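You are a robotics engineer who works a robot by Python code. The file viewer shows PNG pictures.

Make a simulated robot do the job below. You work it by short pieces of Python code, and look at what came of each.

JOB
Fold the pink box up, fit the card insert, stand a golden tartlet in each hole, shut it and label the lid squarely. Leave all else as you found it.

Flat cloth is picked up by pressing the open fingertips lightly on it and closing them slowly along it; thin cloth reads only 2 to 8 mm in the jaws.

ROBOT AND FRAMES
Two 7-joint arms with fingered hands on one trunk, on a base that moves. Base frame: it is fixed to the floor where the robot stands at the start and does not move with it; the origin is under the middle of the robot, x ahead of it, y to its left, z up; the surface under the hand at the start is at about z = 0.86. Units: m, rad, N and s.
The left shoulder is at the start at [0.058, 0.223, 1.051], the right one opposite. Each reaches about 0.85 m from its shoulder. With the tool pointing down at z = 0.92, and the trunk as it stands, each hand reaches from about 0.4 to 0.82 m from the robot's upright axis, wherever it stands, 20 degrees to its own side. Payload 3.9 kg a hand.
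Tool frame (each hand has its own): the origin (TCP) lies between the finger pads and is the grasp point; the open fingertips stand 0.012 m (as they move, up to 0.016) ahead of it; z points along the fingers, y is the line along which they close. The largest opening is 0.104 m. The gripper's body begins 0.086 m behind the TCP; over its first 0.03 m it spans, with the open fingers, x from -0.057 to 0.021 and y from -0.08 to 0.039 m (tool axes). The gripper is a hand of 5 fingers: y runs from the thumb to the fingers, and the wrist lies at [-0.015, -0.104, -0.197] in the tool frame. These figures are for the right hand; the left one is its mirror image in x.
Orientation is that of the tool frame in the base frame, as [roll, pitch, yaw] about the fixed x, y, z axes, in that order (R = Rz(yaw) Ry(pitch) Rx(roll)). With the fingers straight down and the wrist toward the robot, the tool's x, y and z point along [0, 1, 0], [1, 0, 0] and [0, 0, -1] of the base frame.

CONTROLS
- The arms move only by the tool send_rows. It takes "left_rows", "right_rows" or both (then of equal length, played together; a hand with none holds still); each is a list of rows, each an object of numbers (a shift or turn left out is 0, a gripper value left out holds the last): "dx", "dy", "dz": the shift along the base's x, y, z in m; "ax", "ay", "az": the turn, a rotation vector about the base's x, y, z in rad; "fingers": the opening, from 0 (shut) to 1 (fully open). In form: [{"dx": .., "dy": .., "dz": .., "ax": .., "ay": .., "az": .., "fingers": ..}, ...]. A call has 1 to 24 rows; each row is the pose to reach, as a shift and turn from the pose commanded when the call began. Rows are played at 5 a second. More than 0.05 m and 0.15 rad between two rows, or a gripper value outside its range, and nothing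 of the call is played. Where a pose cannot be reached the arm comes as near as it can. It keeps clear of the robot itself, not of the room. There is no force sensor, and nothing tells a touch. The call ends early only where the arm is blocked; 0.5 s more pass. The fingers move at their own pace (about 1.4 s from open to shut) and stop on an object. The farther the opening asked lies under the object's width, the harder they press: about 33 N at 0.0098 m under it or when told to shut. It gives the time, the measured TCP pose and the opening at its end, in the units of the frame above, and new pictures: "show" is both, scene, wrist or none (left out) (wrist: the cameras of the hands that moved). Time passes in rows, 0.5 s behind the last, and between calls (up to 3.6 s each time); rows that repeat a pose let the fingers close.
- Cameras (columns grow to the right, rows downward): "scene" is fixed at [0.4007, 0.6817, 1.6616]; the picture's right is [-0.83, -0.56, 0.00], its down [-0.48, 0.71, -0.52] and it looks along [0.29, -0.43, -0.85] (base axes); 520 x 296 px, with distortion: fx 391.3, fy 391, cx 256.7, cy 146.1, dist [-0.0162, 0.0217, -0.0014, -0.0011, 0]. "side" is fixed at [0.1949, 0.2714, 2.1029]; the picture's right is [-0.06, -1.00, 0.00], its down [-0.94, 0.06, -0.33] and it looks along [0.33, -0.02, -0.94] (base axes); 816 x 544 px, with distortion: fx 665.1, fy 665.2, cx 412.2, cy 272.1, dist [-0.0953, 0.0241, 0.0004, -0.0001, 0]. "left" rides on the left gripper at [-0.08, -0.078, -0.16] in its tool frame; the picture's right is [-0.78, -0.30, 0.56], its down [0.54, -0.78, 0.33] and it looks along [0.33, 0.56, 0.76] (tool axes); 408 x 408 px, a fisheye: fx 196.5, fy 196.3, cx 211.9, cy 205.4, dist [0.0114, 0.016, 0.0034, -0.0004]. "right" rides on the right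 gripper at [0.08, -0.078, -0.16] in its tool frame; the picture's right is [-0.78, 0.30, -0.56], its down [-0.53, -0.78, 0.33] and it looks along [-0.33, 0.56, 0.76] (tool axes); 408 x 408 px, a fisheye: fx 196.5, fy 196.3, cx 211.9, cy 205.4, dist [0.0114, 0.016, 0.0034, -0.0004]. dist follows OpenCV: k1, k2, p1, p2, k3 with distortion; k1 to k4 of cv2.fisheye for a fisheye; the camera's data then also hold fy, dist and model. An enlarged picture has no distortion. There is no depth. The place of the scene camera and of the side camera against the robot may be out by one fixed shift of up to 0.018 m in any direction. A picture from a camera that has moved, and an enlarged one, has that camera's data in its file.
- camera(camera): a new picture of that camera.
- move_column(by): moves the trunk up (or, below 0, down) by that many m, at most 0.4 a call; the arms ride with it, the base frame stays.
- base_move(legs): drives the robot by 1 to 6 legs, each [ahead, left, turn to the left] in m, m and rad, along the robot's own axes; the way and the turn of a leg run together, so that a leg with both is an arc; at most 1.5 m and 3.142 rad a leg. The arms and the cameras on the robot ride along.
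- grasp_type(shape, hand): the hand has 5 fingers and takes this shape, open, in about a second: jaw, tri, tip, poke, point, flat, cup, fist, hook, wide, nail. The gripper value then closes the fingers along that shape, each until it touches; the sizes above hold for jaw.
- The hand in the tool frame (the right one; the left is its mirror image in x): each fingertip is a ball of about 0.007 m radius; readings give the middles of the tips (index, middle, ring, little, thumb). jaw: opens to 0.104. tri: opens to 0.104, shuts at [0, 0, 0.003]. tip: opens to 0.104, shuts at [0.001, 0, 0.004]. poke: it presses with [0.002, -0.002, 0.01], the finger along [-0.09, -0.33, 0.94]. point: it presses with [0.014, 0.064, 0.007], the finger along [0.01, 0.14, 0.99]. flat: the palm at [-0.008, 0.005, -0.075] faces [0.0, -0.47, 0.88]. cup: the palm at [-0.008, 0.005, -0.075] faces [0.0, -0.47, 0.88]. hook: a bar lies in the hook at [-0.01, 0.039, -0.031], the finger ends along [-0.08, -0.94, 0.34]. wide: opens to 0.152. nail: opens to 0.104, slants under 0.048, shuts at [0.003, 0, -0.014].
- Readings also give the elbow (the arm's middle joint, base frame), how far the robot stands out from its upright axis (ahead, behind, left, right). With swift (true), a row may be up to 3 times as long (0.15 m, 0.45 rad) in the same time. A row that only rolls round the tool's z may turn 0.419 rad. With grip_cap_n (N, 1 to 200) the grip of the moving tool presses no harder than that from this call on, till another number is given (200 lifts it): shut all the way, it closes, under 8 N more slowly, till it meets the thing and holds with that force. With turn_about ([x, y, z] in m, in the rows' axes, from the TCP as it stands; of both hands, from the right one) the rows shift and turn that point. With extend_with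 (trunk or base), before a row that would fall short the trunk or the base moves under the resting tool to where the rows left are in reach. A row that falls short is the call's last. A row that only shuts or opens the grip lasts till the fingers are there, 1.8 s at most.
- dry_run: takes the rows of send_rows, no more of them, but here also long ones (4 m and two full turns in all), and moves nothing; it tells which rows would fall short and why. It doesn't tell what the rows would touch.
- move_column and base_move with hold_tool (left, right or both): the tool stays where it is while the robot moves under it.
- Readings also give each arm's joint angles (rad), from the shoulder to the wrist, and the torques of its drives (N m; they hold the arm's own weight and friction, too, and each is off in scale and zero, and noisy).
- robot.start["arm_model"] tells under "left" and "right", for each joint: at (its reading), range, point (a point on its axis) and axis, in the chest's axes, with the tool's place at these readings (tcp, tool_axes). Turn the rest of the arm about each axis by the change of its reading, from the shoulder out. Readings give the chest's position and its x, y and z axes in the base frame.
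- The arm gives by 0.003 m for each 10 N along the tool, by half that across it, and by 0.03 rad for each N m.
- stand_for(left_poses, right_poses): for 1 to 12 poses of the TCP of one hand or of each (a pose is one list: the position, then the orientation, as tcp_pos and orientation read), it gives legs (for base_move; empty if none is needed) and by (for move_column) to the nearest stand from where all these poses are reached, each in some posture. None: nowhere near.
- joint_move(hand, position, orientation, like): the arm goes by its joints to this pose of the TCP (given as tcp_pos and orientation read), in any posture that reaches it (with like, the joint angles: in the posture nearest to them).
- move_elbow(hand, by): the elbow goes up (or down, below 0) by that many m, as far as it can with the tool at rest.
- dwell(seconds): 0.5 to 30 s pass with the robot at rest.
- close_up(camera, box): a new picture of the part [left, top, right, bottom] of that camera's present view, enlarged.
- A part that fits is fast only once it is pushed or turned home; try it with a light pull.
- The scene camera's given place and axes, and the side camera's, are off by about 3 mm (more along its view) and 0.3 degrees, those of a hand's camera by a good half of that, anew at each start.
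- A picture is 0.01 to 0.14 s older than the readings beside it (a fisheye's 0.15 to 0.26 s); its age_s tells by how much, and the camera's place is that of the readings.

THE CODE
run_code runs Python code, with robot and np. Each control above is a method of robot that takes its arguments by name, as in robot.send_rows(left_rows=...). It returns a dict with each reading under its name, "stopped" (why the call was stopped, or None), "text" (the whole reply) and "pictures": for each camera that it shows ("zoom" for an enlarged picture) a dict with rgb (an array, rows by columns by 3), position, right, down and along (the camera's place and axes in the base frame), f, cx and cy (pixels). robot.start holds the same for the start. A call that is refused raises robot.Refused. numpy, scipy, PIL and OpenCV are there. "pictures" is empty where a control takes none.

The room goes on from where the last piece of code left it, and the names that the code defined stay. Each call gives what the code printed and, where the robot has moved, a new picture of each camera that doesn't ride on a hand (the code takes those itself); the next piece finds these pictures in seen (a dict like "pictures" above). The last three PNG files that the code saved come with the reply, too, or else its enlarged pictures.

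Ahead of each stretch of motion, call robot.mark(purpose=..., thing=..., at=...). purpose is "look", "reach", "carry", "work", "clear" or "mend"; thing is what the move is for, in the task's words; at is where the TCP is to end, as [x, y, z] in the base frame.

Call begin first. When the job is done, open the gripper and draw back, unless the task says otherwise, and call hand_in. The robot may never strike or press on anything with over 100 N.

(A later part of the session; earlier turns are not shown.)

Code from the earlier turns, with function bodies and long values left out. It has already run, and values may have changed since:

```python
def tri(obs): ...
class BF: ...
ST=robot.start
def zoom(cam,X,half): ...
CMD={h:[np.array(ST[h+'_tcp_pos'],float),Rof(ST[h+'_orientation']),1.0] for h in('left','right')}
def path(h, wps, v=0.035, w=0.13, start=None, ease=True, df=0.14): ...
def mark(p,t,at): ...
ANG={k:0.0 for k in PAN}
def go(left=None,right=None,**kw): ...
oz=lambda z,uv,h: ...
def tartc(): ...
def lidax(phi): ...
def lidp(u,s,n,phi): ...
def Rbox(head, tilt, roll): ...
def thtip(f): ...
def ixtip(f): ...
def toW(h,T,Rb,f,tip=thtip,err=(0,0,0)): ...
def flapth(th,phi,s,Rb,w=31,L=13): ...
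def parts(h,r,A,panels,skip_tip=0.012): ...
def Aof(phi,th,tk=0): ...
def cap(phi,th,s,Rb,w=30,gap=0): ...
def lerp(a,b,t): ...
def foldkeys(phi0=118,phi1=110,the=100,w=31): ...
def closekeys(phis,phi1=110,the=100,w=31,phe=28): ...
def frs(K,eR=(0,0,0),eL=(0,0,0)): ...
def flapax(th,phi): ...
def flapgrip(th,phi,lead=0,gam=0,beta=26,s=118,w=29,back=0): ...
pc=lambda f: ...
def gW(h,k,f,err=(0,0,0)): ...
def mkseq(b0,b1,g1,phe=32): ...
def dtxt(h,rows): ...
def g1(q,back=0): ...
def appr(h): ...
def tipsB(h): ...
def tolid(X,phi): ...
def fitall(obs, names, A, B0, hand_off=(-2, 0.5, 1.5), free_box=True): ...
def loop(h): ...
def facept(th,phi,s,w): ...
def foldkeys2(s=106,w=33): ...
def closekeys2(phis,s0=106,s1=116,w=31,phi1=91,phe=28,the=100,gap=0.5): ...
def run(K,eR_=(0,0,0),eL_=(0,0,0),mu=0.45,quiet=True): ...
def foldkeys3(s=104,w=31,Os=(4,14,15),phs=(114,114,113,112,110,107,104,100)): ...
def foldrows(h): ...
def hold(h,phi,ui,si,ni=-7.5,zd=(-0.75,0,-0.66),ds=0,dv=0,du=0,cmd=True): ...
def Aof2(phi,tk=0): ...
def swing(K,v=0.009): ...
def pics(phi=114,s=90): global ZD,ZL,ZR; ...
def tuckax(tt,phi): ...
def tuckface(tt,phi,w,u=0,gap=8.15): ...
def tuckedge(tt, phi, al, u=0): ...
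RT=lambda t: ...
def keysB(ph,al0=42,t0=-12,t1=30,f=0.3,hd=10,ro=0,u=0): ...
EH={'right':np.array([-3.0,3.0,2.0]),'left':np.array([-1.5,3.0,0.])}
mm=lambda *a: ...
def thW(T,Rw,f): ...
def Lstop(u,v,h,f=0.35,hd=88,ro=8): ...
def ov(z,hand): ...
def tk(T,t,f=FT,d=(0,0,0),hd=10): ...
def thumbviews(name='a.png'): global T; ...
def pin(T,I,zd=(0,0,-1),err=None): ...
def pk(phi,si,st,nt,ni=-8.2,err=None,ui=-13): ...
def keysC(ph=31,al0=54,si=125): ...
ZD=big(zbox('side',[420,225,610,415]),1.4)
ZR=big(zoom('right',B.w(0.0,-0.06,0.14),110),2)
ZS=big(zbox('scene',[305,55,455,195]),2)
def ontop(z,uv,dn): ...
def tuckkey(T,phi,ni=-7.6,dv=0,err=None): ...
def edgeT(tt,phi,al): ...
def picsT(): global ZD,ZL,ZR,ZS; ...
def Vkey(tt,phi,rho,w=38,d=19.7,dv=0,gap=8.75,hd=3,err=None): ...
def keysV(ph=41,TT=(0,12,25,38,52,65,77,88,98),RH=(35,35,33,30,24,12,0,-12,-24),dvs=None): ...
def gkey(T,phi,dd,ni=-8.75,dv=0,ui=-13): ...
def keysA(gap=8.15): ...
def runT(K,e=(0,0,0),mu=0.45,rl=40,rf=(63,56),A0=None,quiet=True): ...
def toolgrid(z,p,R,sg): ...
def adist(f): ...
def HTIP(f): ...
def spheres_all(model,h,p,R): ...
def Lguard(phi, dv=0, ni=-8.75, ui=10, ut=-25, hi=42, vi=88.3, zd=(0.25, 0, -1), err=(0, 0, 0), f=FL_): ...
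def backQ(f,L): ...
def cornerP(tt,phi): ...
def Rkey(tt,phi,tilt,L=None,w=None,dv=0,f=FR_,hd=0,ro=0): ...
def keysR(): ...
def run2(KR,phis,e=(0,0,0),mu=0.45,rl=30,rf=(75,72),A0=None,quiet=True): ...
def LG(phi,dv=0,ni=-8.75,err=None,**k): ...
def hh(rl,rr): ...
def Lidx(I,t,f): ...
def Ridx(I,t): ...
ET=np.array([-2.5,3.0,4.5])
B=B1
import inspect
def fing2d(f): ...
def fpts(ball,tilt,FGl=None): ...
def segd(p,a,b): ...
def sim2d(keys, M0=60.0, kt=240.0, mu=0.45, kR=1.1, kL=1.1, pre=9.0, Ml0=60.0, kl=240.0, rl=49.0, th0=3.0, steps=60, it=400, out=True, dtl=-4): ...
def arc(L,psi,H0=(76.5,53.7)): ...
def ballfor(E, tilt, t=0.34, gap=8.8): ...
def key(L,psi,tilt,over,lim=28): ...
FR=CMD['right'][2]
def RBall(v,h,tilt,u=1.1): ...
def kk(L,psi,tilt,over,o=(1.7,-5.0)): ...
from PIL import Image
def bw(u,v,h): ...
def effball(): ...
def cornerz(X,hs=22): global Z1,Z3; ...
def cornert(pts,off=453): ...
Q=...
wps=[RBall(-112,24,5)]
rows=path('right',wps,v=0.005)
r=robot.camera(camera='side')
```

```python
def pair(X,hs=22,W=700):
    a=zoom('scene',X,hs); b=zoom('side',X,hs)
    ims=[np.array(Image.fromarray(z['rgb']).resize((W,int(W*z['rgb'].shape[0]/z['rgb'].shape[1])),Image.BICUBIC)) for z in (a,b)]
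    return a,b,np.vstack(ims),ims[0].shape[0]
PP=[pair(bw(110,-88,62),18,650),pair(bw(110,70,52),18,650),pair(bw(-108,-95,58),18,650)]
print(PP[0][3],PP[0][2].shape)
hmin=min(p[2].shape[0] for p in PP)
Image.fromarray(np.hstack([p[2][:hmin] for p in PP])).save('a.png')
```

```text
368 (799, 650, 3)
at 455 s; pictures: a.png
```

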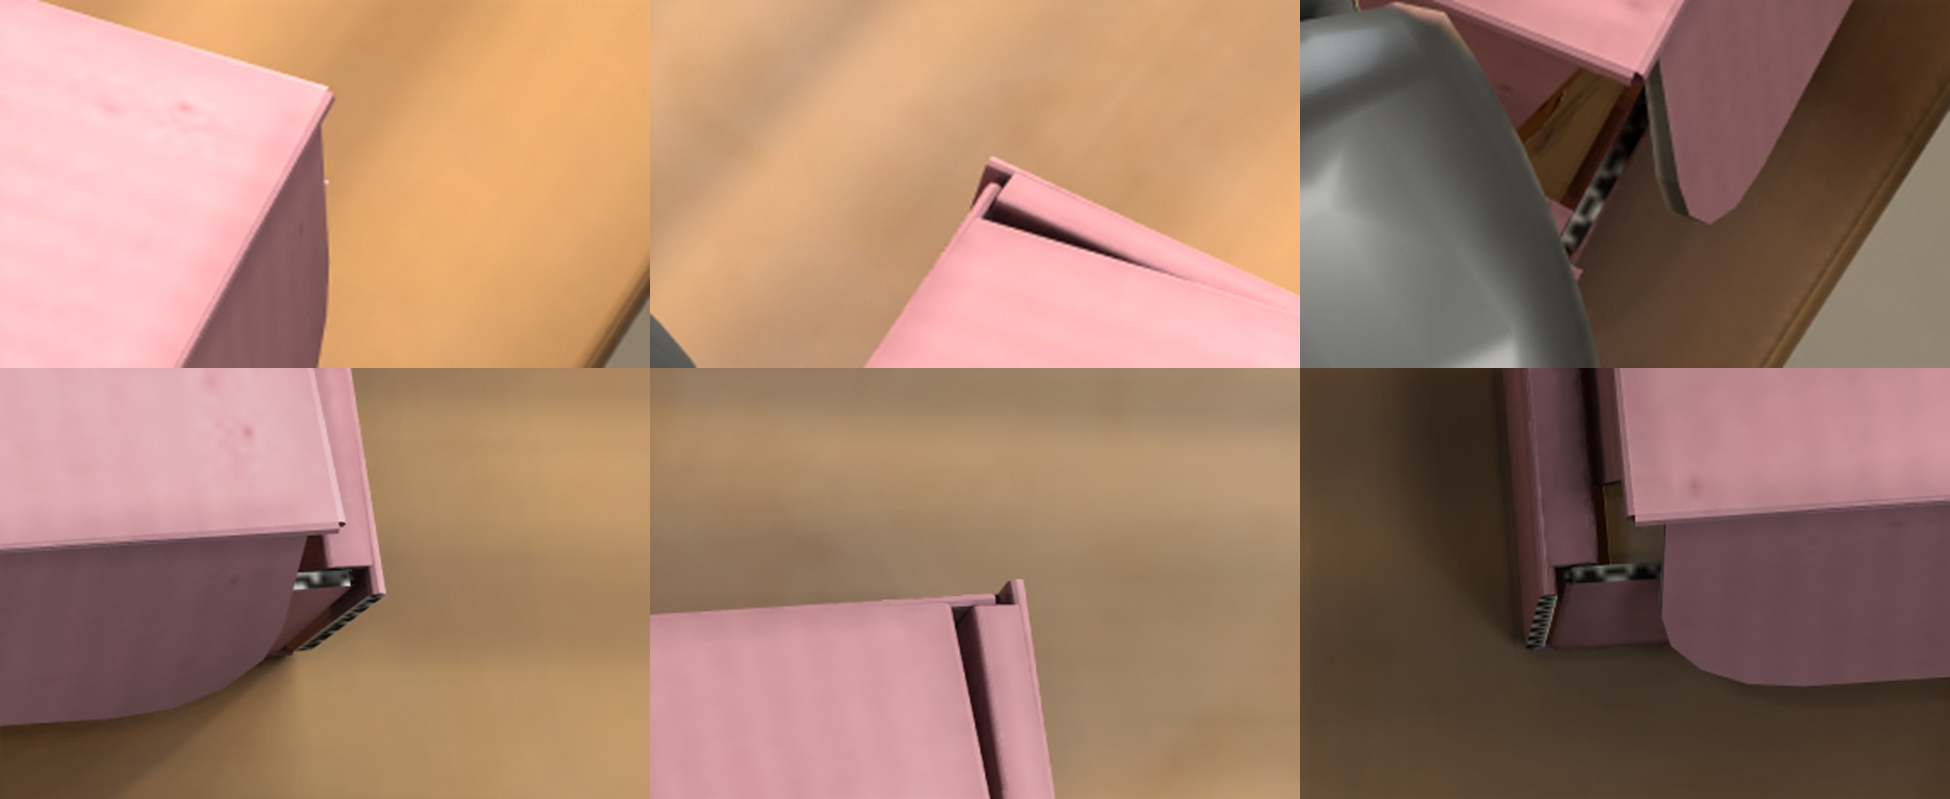

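```python
def trp(P_,a,b,x0=0,W=650):
    X,e_=tri([(P_[0],(np.array(a)-[x0,0])*520/W),(P_[1],(np.array(b)-[x0,P_[3]])*816/W)]); return X,e_[0]*1000
def sp(P_,b,h,x0=0,W=650): return oz(P_[1],(np.array(b)-[x0,P_[3]])*816/W,0.86+h/1000)
res={}
for n,(i,a,b) in {'lidFR':(0,(328,88),(338,523)),'wallFR':(0,(329,181),(384,595)),'wallBR':(1,(993,156),(1023,579)),'lidBR':(1,(983,217),(948,603)),'lidFL':(2,(1635,73),(1635,516)),'tuckV1':(2,(1668,178),(1663,618)),'tuckV2':(2,(1683,212),(1672,646)),'tuckV3':(2,(1709,223),(1707,670)),'tuckV4':(2,(1735,210),(1748,683)),'tuckV5':(2,(1762,177),(1802,686)),'tuck0':(2,(1660,60),(1666,524)),'wallFL':(2,(1580,272),(1553,596))}.items():
    X,e_=trp(PP[i],a,b,650*i); res[n]=X; print(n,np.round(B.l(X)*1000,1),round(e_,1))
for n,i,b,h in [('FwallR out',0,(350,587),53),('FwallR in',0,(350,570),53),('FwallL out',2,(1572,583),53),('FwallL in',2,(1572,566),53),('wallFL outer',2,(1540,597),53.6),('wallFR',0,(384,595),53.6),('wallBR',1,(1023,579),53.6),('BkR',1,(995,595),53.5)]:
    X=sp(PP[i],b,h,650*i); res[n]=X; print(n,np.round(B.l(X)*1000,1))
print(np.round(B.l(oz(ZD,(276,303),0.9136))*1000,1))
```

```text
lidFR [107.6 -81.3  82.3] 0.1
wallFR [120.5 -87.1  54. ] 0.1
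wallBR [115.5  70.9  54. ] 0.2
lidBR [103.   66.7  55.3] 0.5
lidFL [-108.2  -88.5   82. ] 0.1
tuckV1 [-102.9  -98.7   57.5] 0.6
tuckV2 [-101.4 -102.1   50.4] 0.3
tuckV3 [ -95.9 -105.    43.2] 0.1
tuckV4 [ -89.6 -106.8   39.3] 0.3
tuckV5 [ -81.4 -107.3   36.7] 0.6
tuck0 [-103.8  -89.9   80.6] 0.4
wallFL [-119.1  -95.    54.4] 0.1
FwallR out [115.8 -85.6  53. ]
FwallR in [116.1 -83.1  53. ]
FwallL out [-116.1  -93.    53. ]
FwallL in [-115.9  -90.4   53. ]
wallFL outer [-121.   -95.    53.6]
wallFR [120.6 -87.1  53.6]
wallBR [115.6  71.3  53.6]
BkR [111.   68.8  53.5]
[-125.5   62.1   53.6]
at 455 s; pictures: none, as the robot has not moved
```

```python
Bold=BF(B.c.copy(),B.th) if False else None
cw=bw(-2.6,-12.2,0); thn=B.th+np.radians(1.9)
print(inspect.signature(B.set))
try:
    B.set(cw[:2],thn)
except Exception as e:
    print(e); B.set(cw,thn)
print(B.c,np.degrees(B.th))
for n,X in res.items(): print(n,np.round(B.l(X)*1000,1))
r=robot.dry_run(left_rows=[{'dx':0.0}])
print([k for k in r.keys()]); print(r['text'][:600])
def showL(row):
    p,R,f=row; e_=EH['left']
    I=B.l(p+R@(ixtip(f)*[-1,1,1])/1000)*1000-e_; T=B.l(p+R@(thtip(f)*[-1,1,1])/1000)*1000-e_
    return np.round(I,1),np.round(T,1),round(f,3)
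print('now',showL(CMD['left']))
for ph in (35,31,23,14,5,0): print(ph,showL(LG(ph)))
print(effball())
```

```text
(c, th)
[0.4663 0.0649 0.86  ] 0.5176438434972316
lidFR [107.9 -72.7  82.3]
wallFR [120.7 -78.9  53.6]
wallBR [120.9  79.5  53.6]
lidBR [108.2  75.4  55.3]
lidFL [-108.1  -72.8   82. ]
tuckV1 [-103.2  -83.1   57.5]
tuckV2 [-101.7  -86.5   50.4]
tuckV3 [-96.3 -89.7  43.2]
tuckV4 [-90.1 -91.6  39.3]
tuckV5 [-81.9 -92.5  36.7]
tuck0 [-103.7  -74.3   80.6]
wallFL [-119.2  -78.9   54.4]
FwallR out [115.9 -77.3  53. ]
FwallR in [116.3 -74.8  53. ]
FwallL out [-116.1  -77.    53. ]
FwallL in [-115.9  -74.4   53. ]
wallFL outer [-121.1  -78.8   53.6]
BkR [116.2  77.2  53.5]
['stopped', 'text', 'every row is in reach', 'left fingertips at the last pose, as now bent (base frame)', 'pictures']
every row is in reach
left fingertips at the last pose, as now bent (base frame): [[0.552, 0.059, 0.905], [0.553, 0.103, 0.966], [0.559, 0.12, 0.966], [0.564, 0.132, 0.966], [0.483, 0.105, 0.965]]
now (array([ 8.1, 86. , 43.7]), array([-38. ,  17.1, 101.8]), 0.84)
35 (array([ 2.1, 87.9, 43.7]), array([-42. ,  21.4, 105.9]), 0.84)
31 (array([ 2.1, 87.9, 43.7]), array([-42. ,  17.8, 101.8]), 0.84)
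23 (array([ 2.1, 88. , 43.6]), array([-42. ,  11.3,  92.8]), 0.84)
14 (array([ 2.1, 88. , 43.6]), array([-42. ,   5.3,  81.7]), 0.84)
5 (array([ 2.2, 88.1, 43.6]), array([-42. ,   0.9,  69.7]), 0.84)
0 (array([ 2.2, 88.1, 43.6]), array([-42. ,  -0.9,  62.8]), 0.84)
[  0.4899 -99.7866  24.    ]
at 455 s; pictures: scene, side
```

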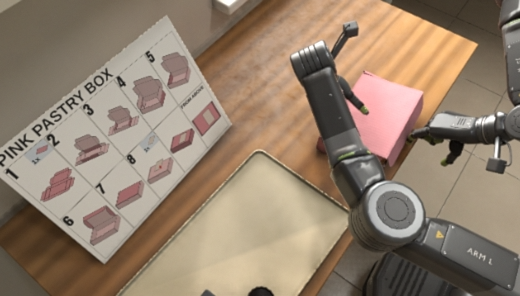

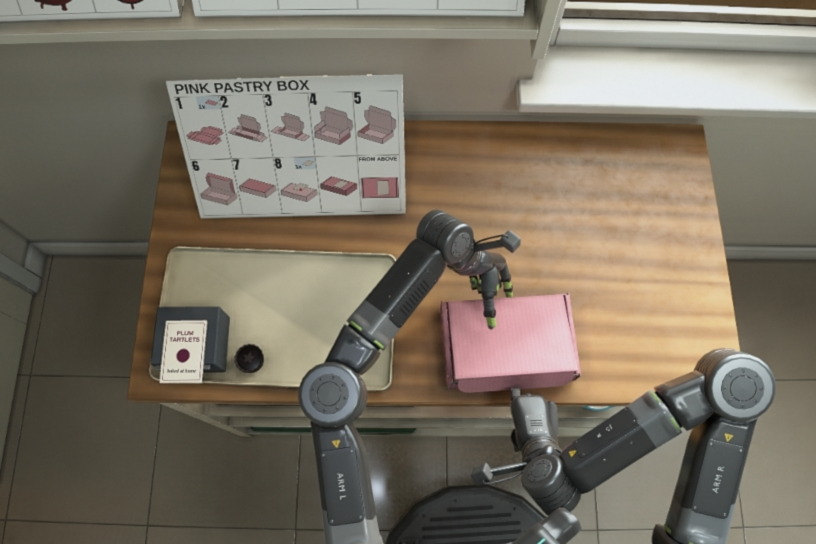

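```python
def LGs(phi,dv=-2,du=5):
    p,R,f=LG(phi,dv); return [p+(bw(du,0,0)-bw(0,0,0)),R,f]
def RBall(v,h,tilt,u=0.5):
    return toW('right',np.array([u,v,h]),Rbox(0,tilt,0),FR,tip=ixtip,err=ET)
wr=[RBall(-97,35,7),RBall(-90,48,11),RBall(-82,59,14),RBall(-76.5,70,17),RBall(-74,86,18)]
rr=path('right',wr,v=0.008); n=len(rr); print(n,dtxt('right',rr))
rl=path('left',[LGs(23.5)],v=0.004,w=0.03); print(len(rl))
rl=rl+[rl[-1]]*(n-len(rl)); print(dtxt('left',rl))
print(showL(rl[-1]))
for ph in (14,5,0,-2): print(ph,dtxt('left',[LGs(ph)]))
print(dtxt('right',[RBall(-77,60,18)]))
try: print(hh(rl[-1],rr[-1]))
except Exception as e: print(e)
```

```text
9 every row is in reach
5
every row is in reach
(array([ 7.1, 86. , 43.6]), array([-37. ,   9.7,  93.4]), 0.84)
14 every row is in reach
5 every row is in reach
0 every row is in reach
-2 every row is in reach
right hand would fall short: row 1 (row 1: joint 4 at its end (1 is at the shoulder); short by 0.008 m and 0.052 rad; the last pose is in reach with the trunk moved by 0.05 m; with extend_with the rob
(76, 'thu', 'ind')
at 455 s; pictures: scene, side
```

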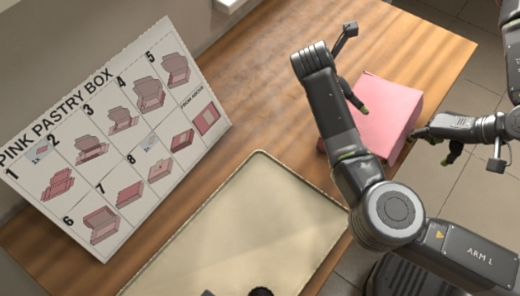

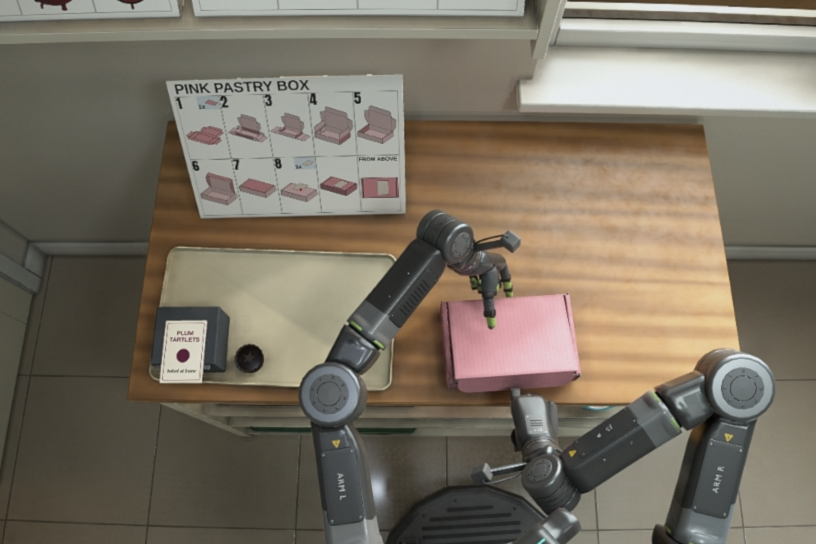

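```python
wr=[RBall(-97,35,7),RBall(-90,48,10),RBall(-82,60,13),RBall(-76.5,71,15),RBall(-74,86,16)]
rr=path('right',wr,v=0.008); n=len(rr)
rl=path('left',[LGs(23.5)],v=0.004,w=0.03); rl=rl+[rl[-1]]*(n-len(rl))
mark('work','tuck flap of the pink box',rr[-1][0])
go(rl,rr)
print(tipsB('right'),tipsB('left'))
print(ST['right_fingertips'][0],ST['left_fingertips'][0],ST['right_joint torques'],ST['left_joint torques'])
picsT()
```

```text
left tcp [0.5188 0.0838 0.9375] err mm [-0.1  1.3  5.6] rot [0.3 0.8 0.2] w 0.0884 elbow [0.3473, 0.3968, 1.0839] q [1.861, 0.265, -1.515, 1.079, 2.002, -1.375, 0.62]
right tcp [0.3491 0.0653 0.9378] err mm [-3.5 -0.6 -3.6] rot [-0.3  0.8  0. ] w 0.0721 elbow [0.3006, -0.2159, 1.192] q [2.241, 0.384, -1.723, 2.499, 1.094, -1.695, 2.105]
t 457.9 chest [-0.0098, 0.1098, 1.0548]
[[  -1.4988  -77.0753   84.1584]
 [  -1.5777 -159.647    62.733 ]] [[  4.2777  87.8396  49.7428]
 [-39.7178  10.8574 103.962 ]]
[0.0, 0.0404, 0.0044] [-0.0002, 0.0501, 0.0038] [14.37, 0.81, 6.15, -4.26, -3.11, -1.46, 0.25] [13.22, -1.64, 2.95, 1.86, 0.6, -1.01, -0.65]
at 458 s; pictures: scene, side, a.png, b.png, c.png
```

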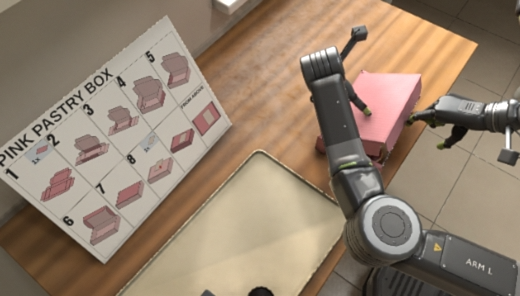

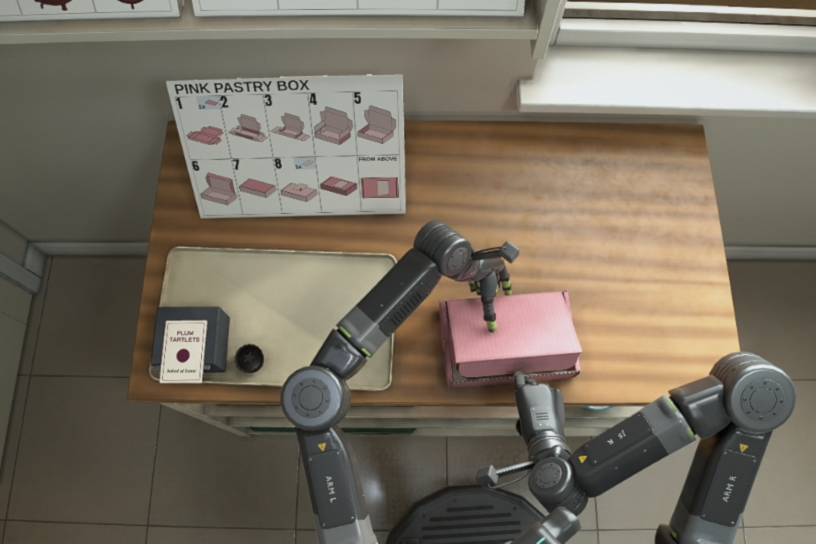

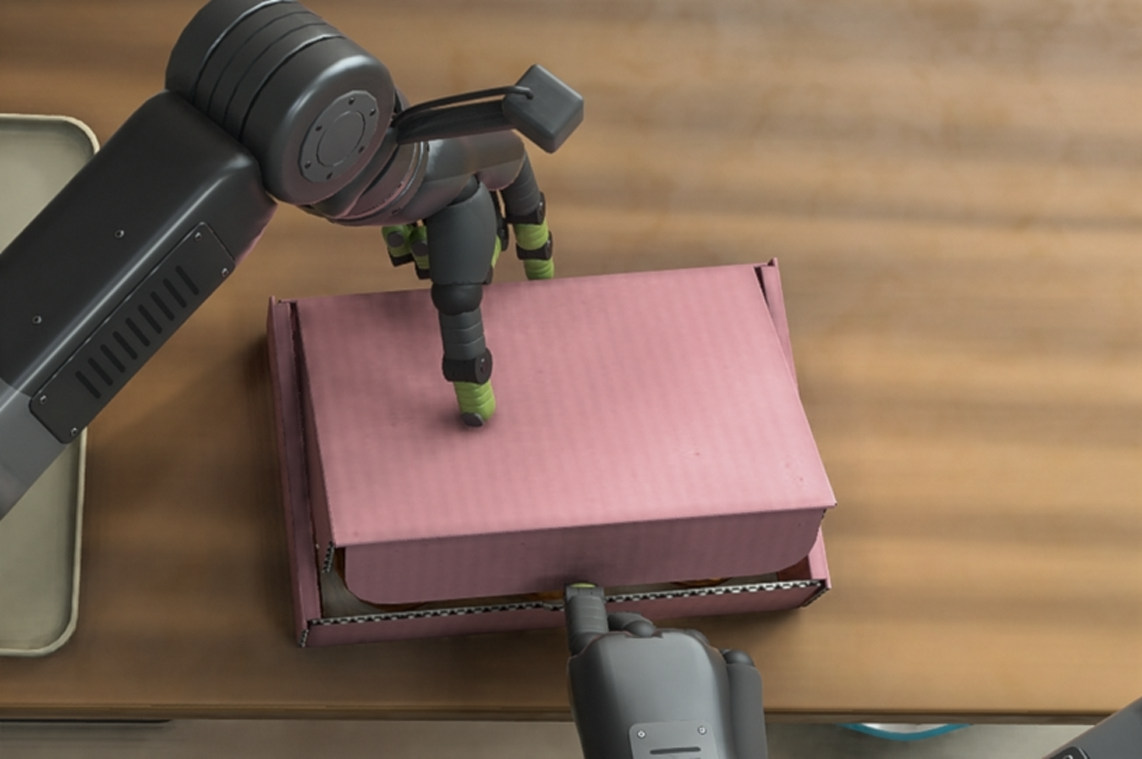

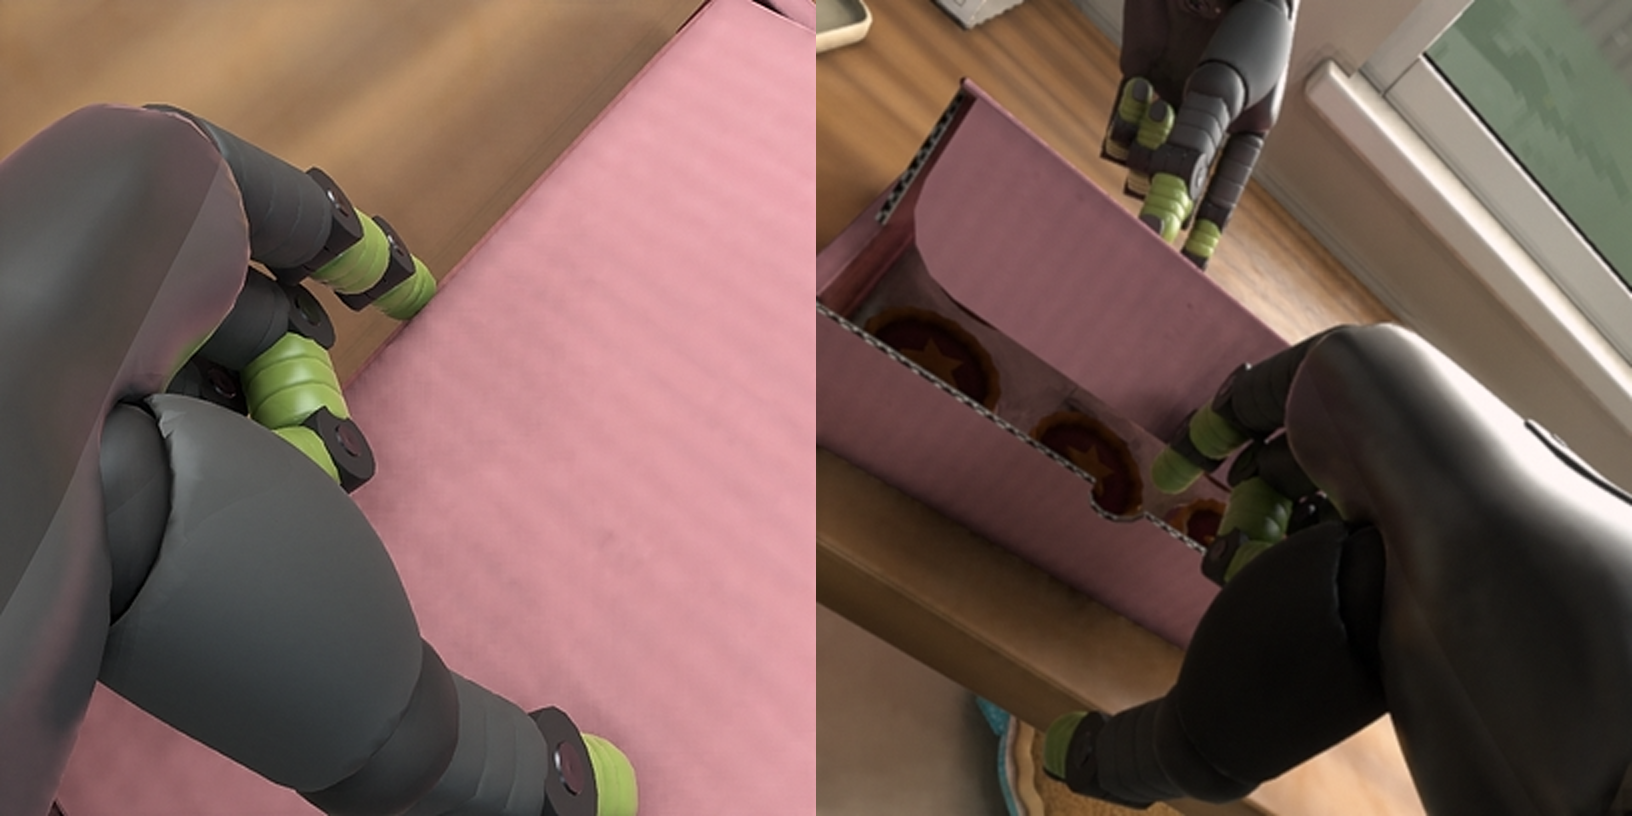

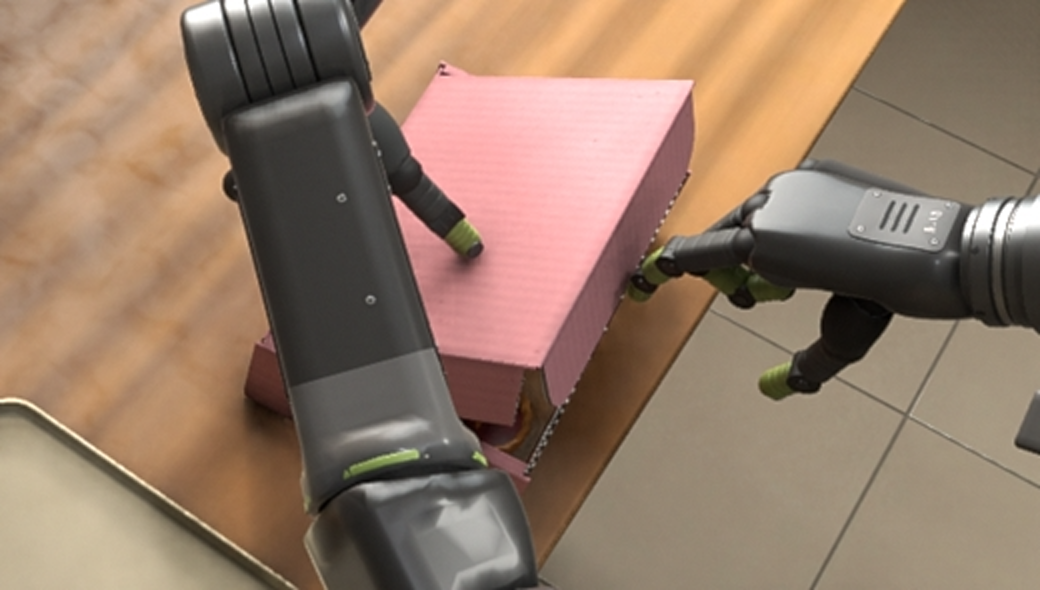

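```python
for uv in [(277,477),(328,515),(5,302),(388,549)]:
    print(np.round(B.l(oz(ZR,uv,0.86+0.053))*1000,1))
for uv,h in [((309,622),53),((823,582),53),((270,298),53.6),((777,259),53.6),((831,587),53.6)]:
    print(np.round(B.l(oz(ZD,uv,0.86+h/1000))*1000,1))
for a,b in [((333,543),(541,368)),((836,504),(692,81))]:
    X,e_=tri([(ZD,a),(ZS,b)]); print(np.round(B.l(X)*1000,1))
wr=[RBall(-72,72,13,0),RBall(-72,57,10,0)]
rr=path('right',wr,v=0.006); print(len(rr),dtxt('right',rr))
```

```text
[-10.5 -67.5  53. ]
[ 12.4 -69.5  53. ]
[-110.3  -68.4   53. ]
[ 40.5 -67.2  53. ]
[-117.4  -73.    53. ]
[118. -70.  53.]
[-123.    81.    53.6]
[118.9  84.6  53.6]
[121.1 -72.6  53.6]
[-109.8  -54.2  132.1]
[108.9 -49.5 127.6]
6 every row is in reach
at 458 s; pictures: scene, side
```

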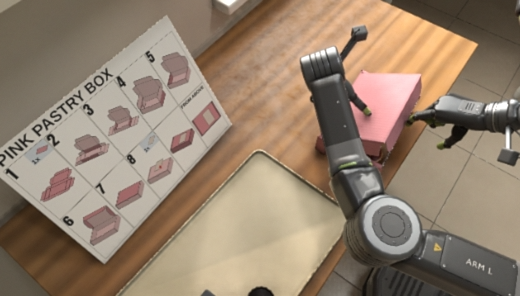

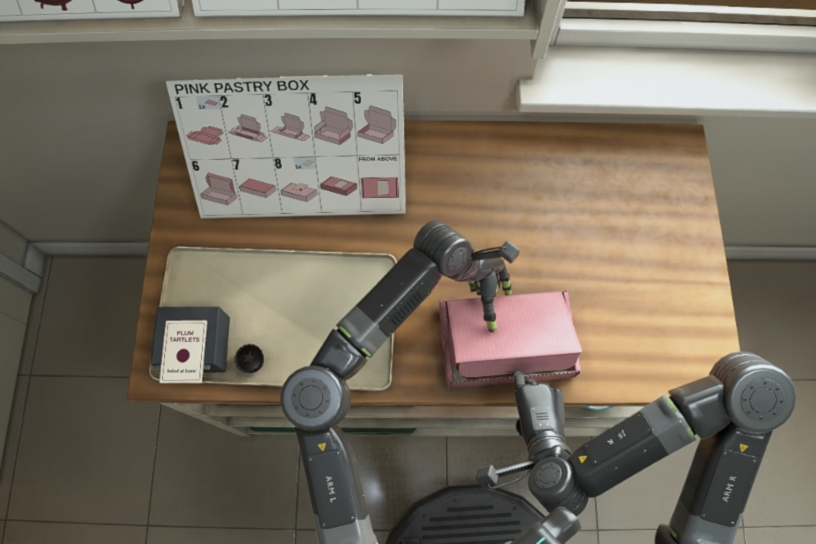

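```python
wr=[RBall(-68.5,73,14.5,0.5),RBall(-66.5,58,13,0.5)]
rr=path('right',wr,v=0.007); n1=len(rr)
rr=rr+[RBall(-66.5,58,13,0.5),RBall(-67.5,58,13,0.5),RBall(-69,58,13,0.5)]
phs=list(np.linspace(23.5,17,n1+1)[1:])+[14.5,12,10]
rl=[LGs(p_) for p_ in phs]
t_=dtxt('right',rr); print(len(rr),t_)
if 'every' in t_:
    mark('work','lid of the pink box',rr[-1][0])
    go(rl,rr)
    print(tipsB('right'),tipsB('left'))
    print(ST['right_fingertips'][0],ST['left_fingertips'][0],ST['right_joint torques'],ST['left_joint torques'])
    picsT()
```

```text
8 every row is in reach
left tcp [0.5149 0.0829 0.9309] err mm [0.7 0.4 7.1] rot [-0.   0.5  0.3] w 0.0897 elbow [0.3357, 0.4376, 1.0926] q [1.876, 0.387, -1.557, 1.351, 1.878, -1.148, 0.719]
right tcp [0.3526 0.0644 0.9126] err mm [-4.5 -1.5 -3. ] rot [-0.3  0.2  0.2] w 0.0739 elbow [0.3131, -0.2212, 1.1758] q [2.176, 0.389, -1.773, 2.482, 1.033, -1.665, 2.098]
t 460.2 chest [-0.0103, 0.1104, 1.0554]
[[  -0.5929  -71.7654   58.8594]
 [  -0.5259 -156.7506   39.3279]] [[  5.3721  88.9996  51.4685]
 [-38.9723   1.4242  86.1313]]
[-0.0001, 0.0423, 0.0032] [-0.0002, 0.0501, 0.0038] [13.58, 0.46, 5.4, -3.32, -2.31, -1.17, 0.22] [11.97, -0.41, 3.12, 1.38, 0.4, -0.52, -0.4]
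at 460 s; pictures: scene, side, a.png, b.png, c.png
```

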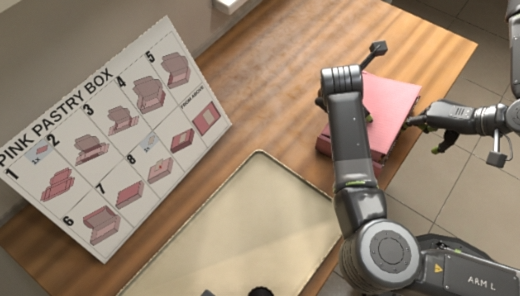

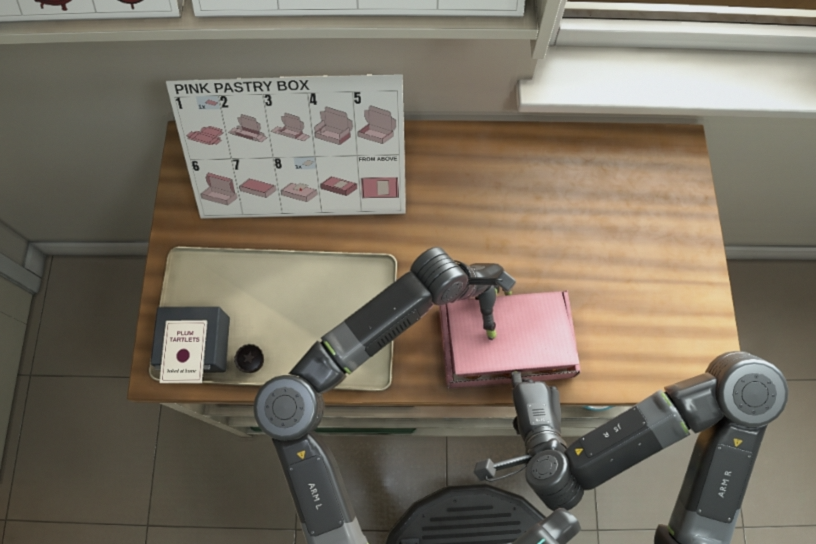

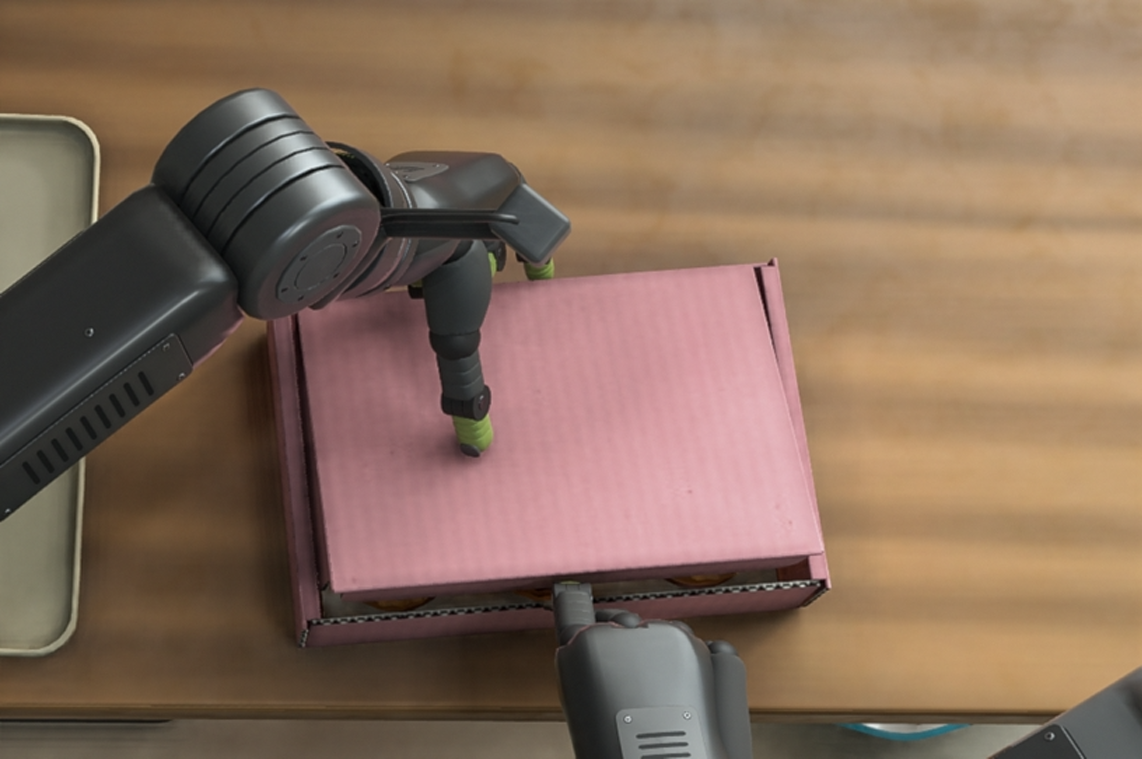

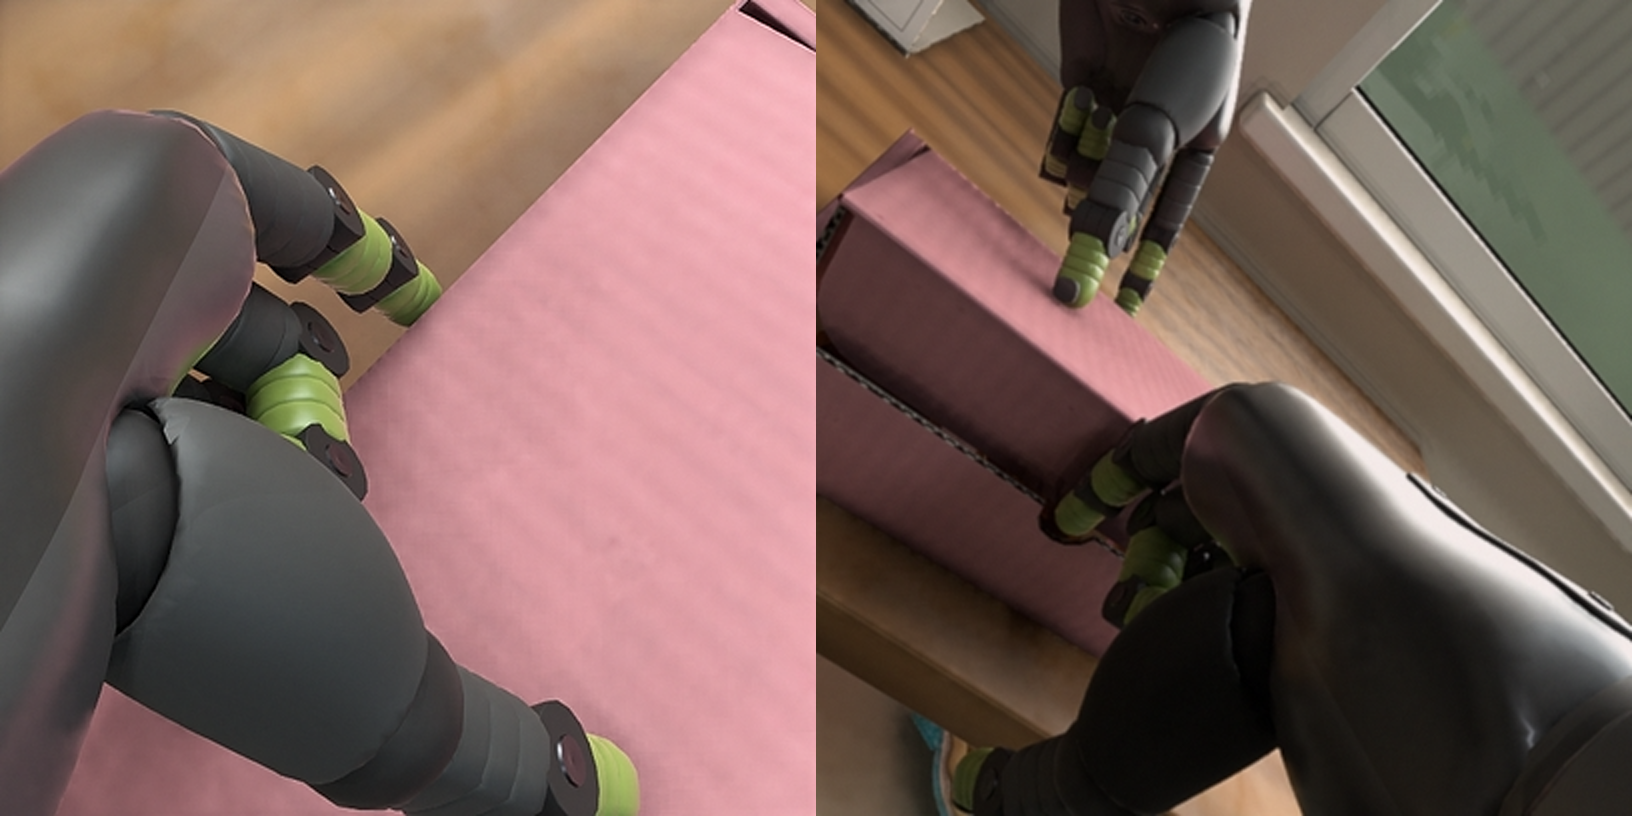

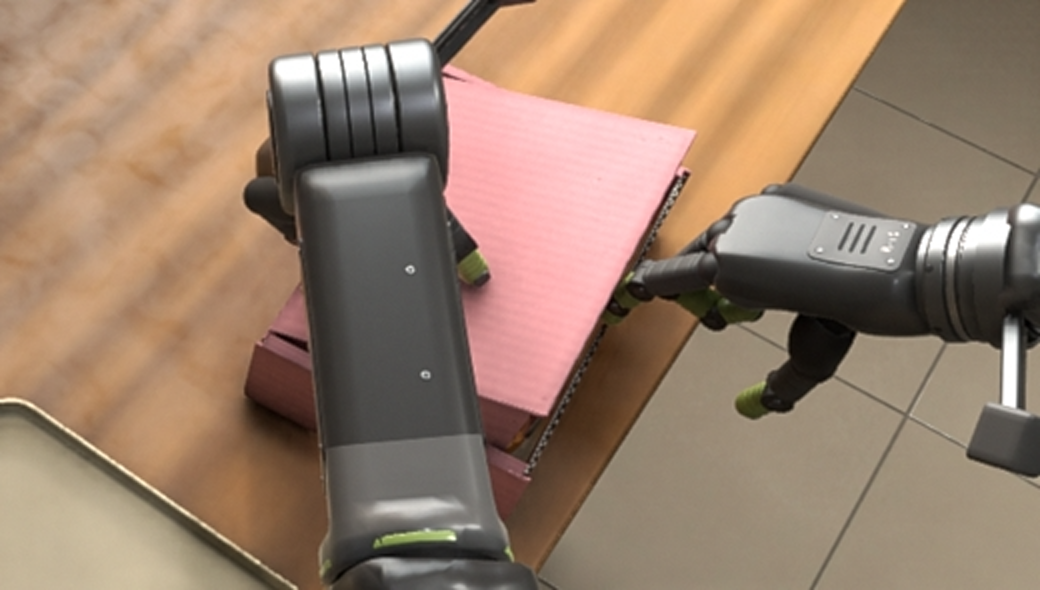

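```python
for a,b in [((333,590),(545,416)),((823,553),(696,131))]:
    X,e_=tri([(ZD,a),(ZS,b)]); print(np.round(B.l(X)*1000,1))
z=zoom('right',bw(-40,-68,55),60)
Image.fromarray(np.clip((z['rgb']/255.)**0.6*255,0,255).astype(np.uint8)).resize((1224,1224),Image.BICUBIC).save('a.png')
print(B.l(np.array(z['position']))*1000)
```

```text
[-108.6  -67.2   96.3]
[108.7 -64.2  95.7]
[ -81.3096 -224.849   190.1149]
at 460 s; pictures: a.png
```

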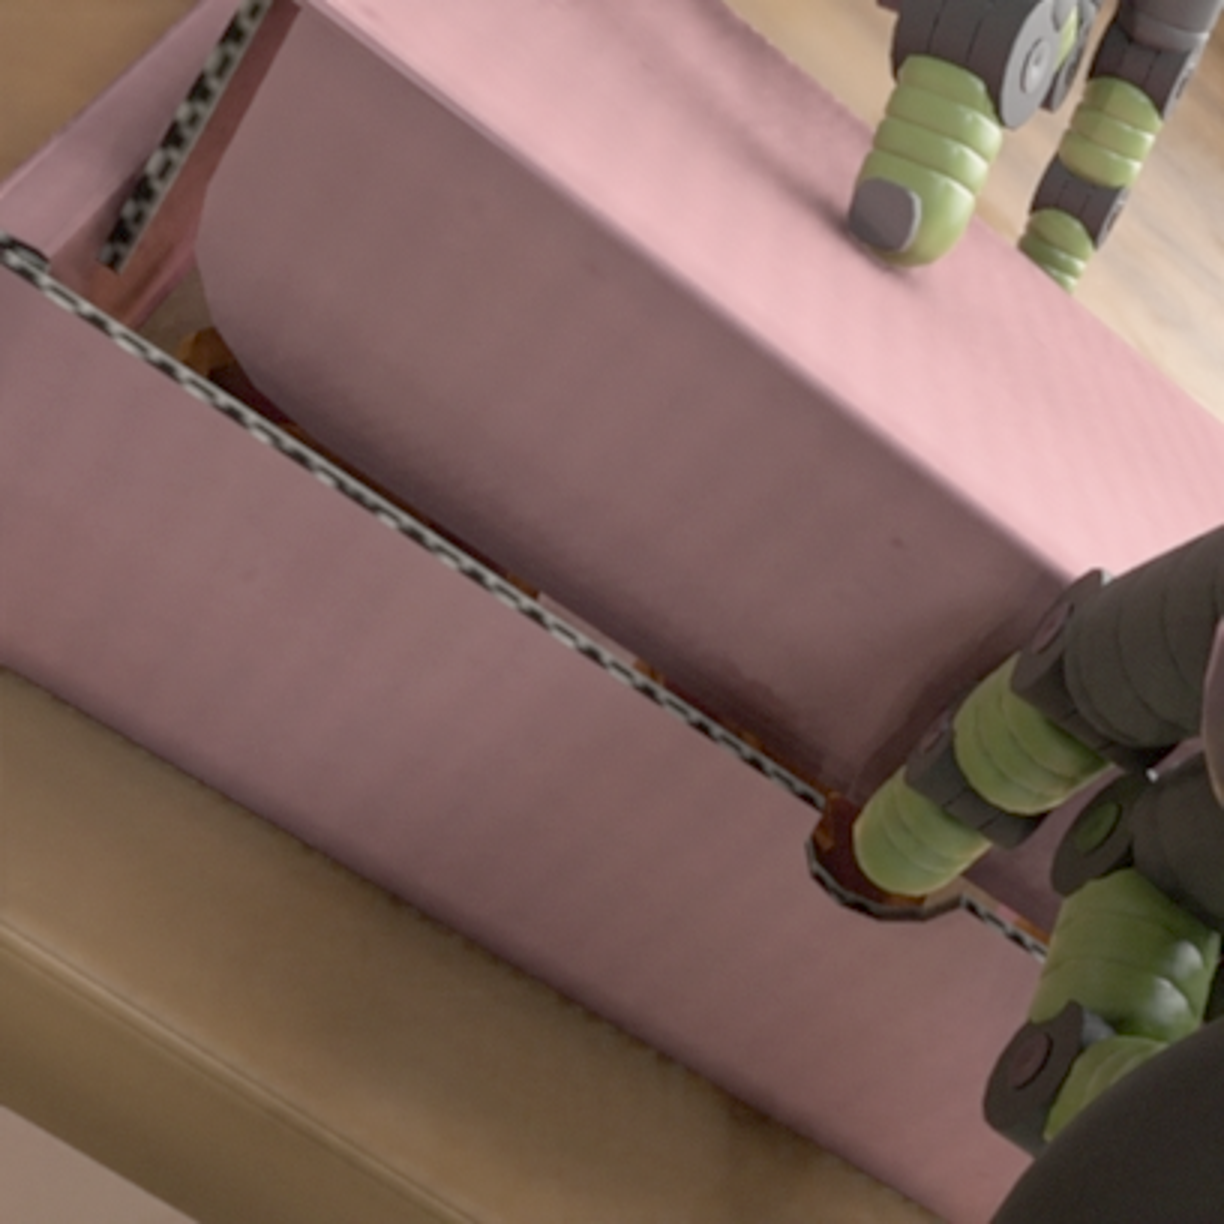

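```python
def LGd(phi,dh):
    p,R,f=LGs(phi); return [p+np.array([0,0,dh/1000]),R,f]
rl=[LGd(9,-2),LGd(7.5,-4),LGd(6,-6),LGd(5,-7),LGd(4,-8),LGd(2.5,-9),LGd(1,-10),LGd(0,-11),LGd(0,-12)]
rr=[RBall(-69.5,58,13),RBall(-71,58,13),RBall(-73,58.5,12.5),RBall(-78,60,11.5),RBall(-85,63,10),RBall(-93,68,8),RBall(-101,76,6),RBall(-107,84,4),RBall(-110,90,3)]
t1,t2=dtxt('left',rl),dtxt('right',rr); print(t1,t2)
A=dict(ANG);A['lid']=89;A['tuck']=90
try: print(parts('left',LGs(0),A,['lid','Bk']))
except Exception as e: print(e)
if 'every' in t1 and 'every' in t2:
    mark('work','lid of the pink box',rl[-1][0])
    go(rl,rr)
    print(tipsB('right'),tipsB('left'))
    print(ST['left_joint torques'])
    picsT()
```

```text
every row is in reach every row is in reach
{'palm': (49.2, 'lid'), 'wrist': (93.7, 'lid'), 'cam': (158.7, 'lid'), 'index': (7.2, 'Bk'), 'index_tip': (3.8, 'Bk'), 'curl': (13.9, 'Bk'), 'thumb': (6.1, 'lid'), 'thumb_tip': (1.6, 'lid')}
left tcp [0.5119 0.0843 0.9167] err mm [-0.   1.7 11.7] rot [ 0.1  1.3 -0.1] w 0.0879 elbow [0.3279, 0.4627, 1.0807] q [1.864, 0.461, -1.573, 1.508, 1.749, -1.011, 0.791]
right tcp [0.3127 0.0644 0.9535] err mm [-2.9 -1.1 -1.7] rot [ 0.2 -0.  -0.1] w 0.0763 elbow [0.2926, -0.2362, 1.205] q [2.279, 0.438, -1.571, 2.445, 1.419, -1.635, 1.998]
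t 462.5 chest [-0.0088, 0.1099, 1.0527]
[[  -0.9124 -109.5917   92.213 ]
 [  -1.1882 -198.279    87.745 ]] [[  3.8037  86.283   43.331 ]
 [-37.8712  -5.0438  67.7143]]
[8.87, -1.59, 0.4, 1.99, -0.11, -1.16, -0.75]
at 463 s; pictures: scene, side, a.png, b.png, c.png
```

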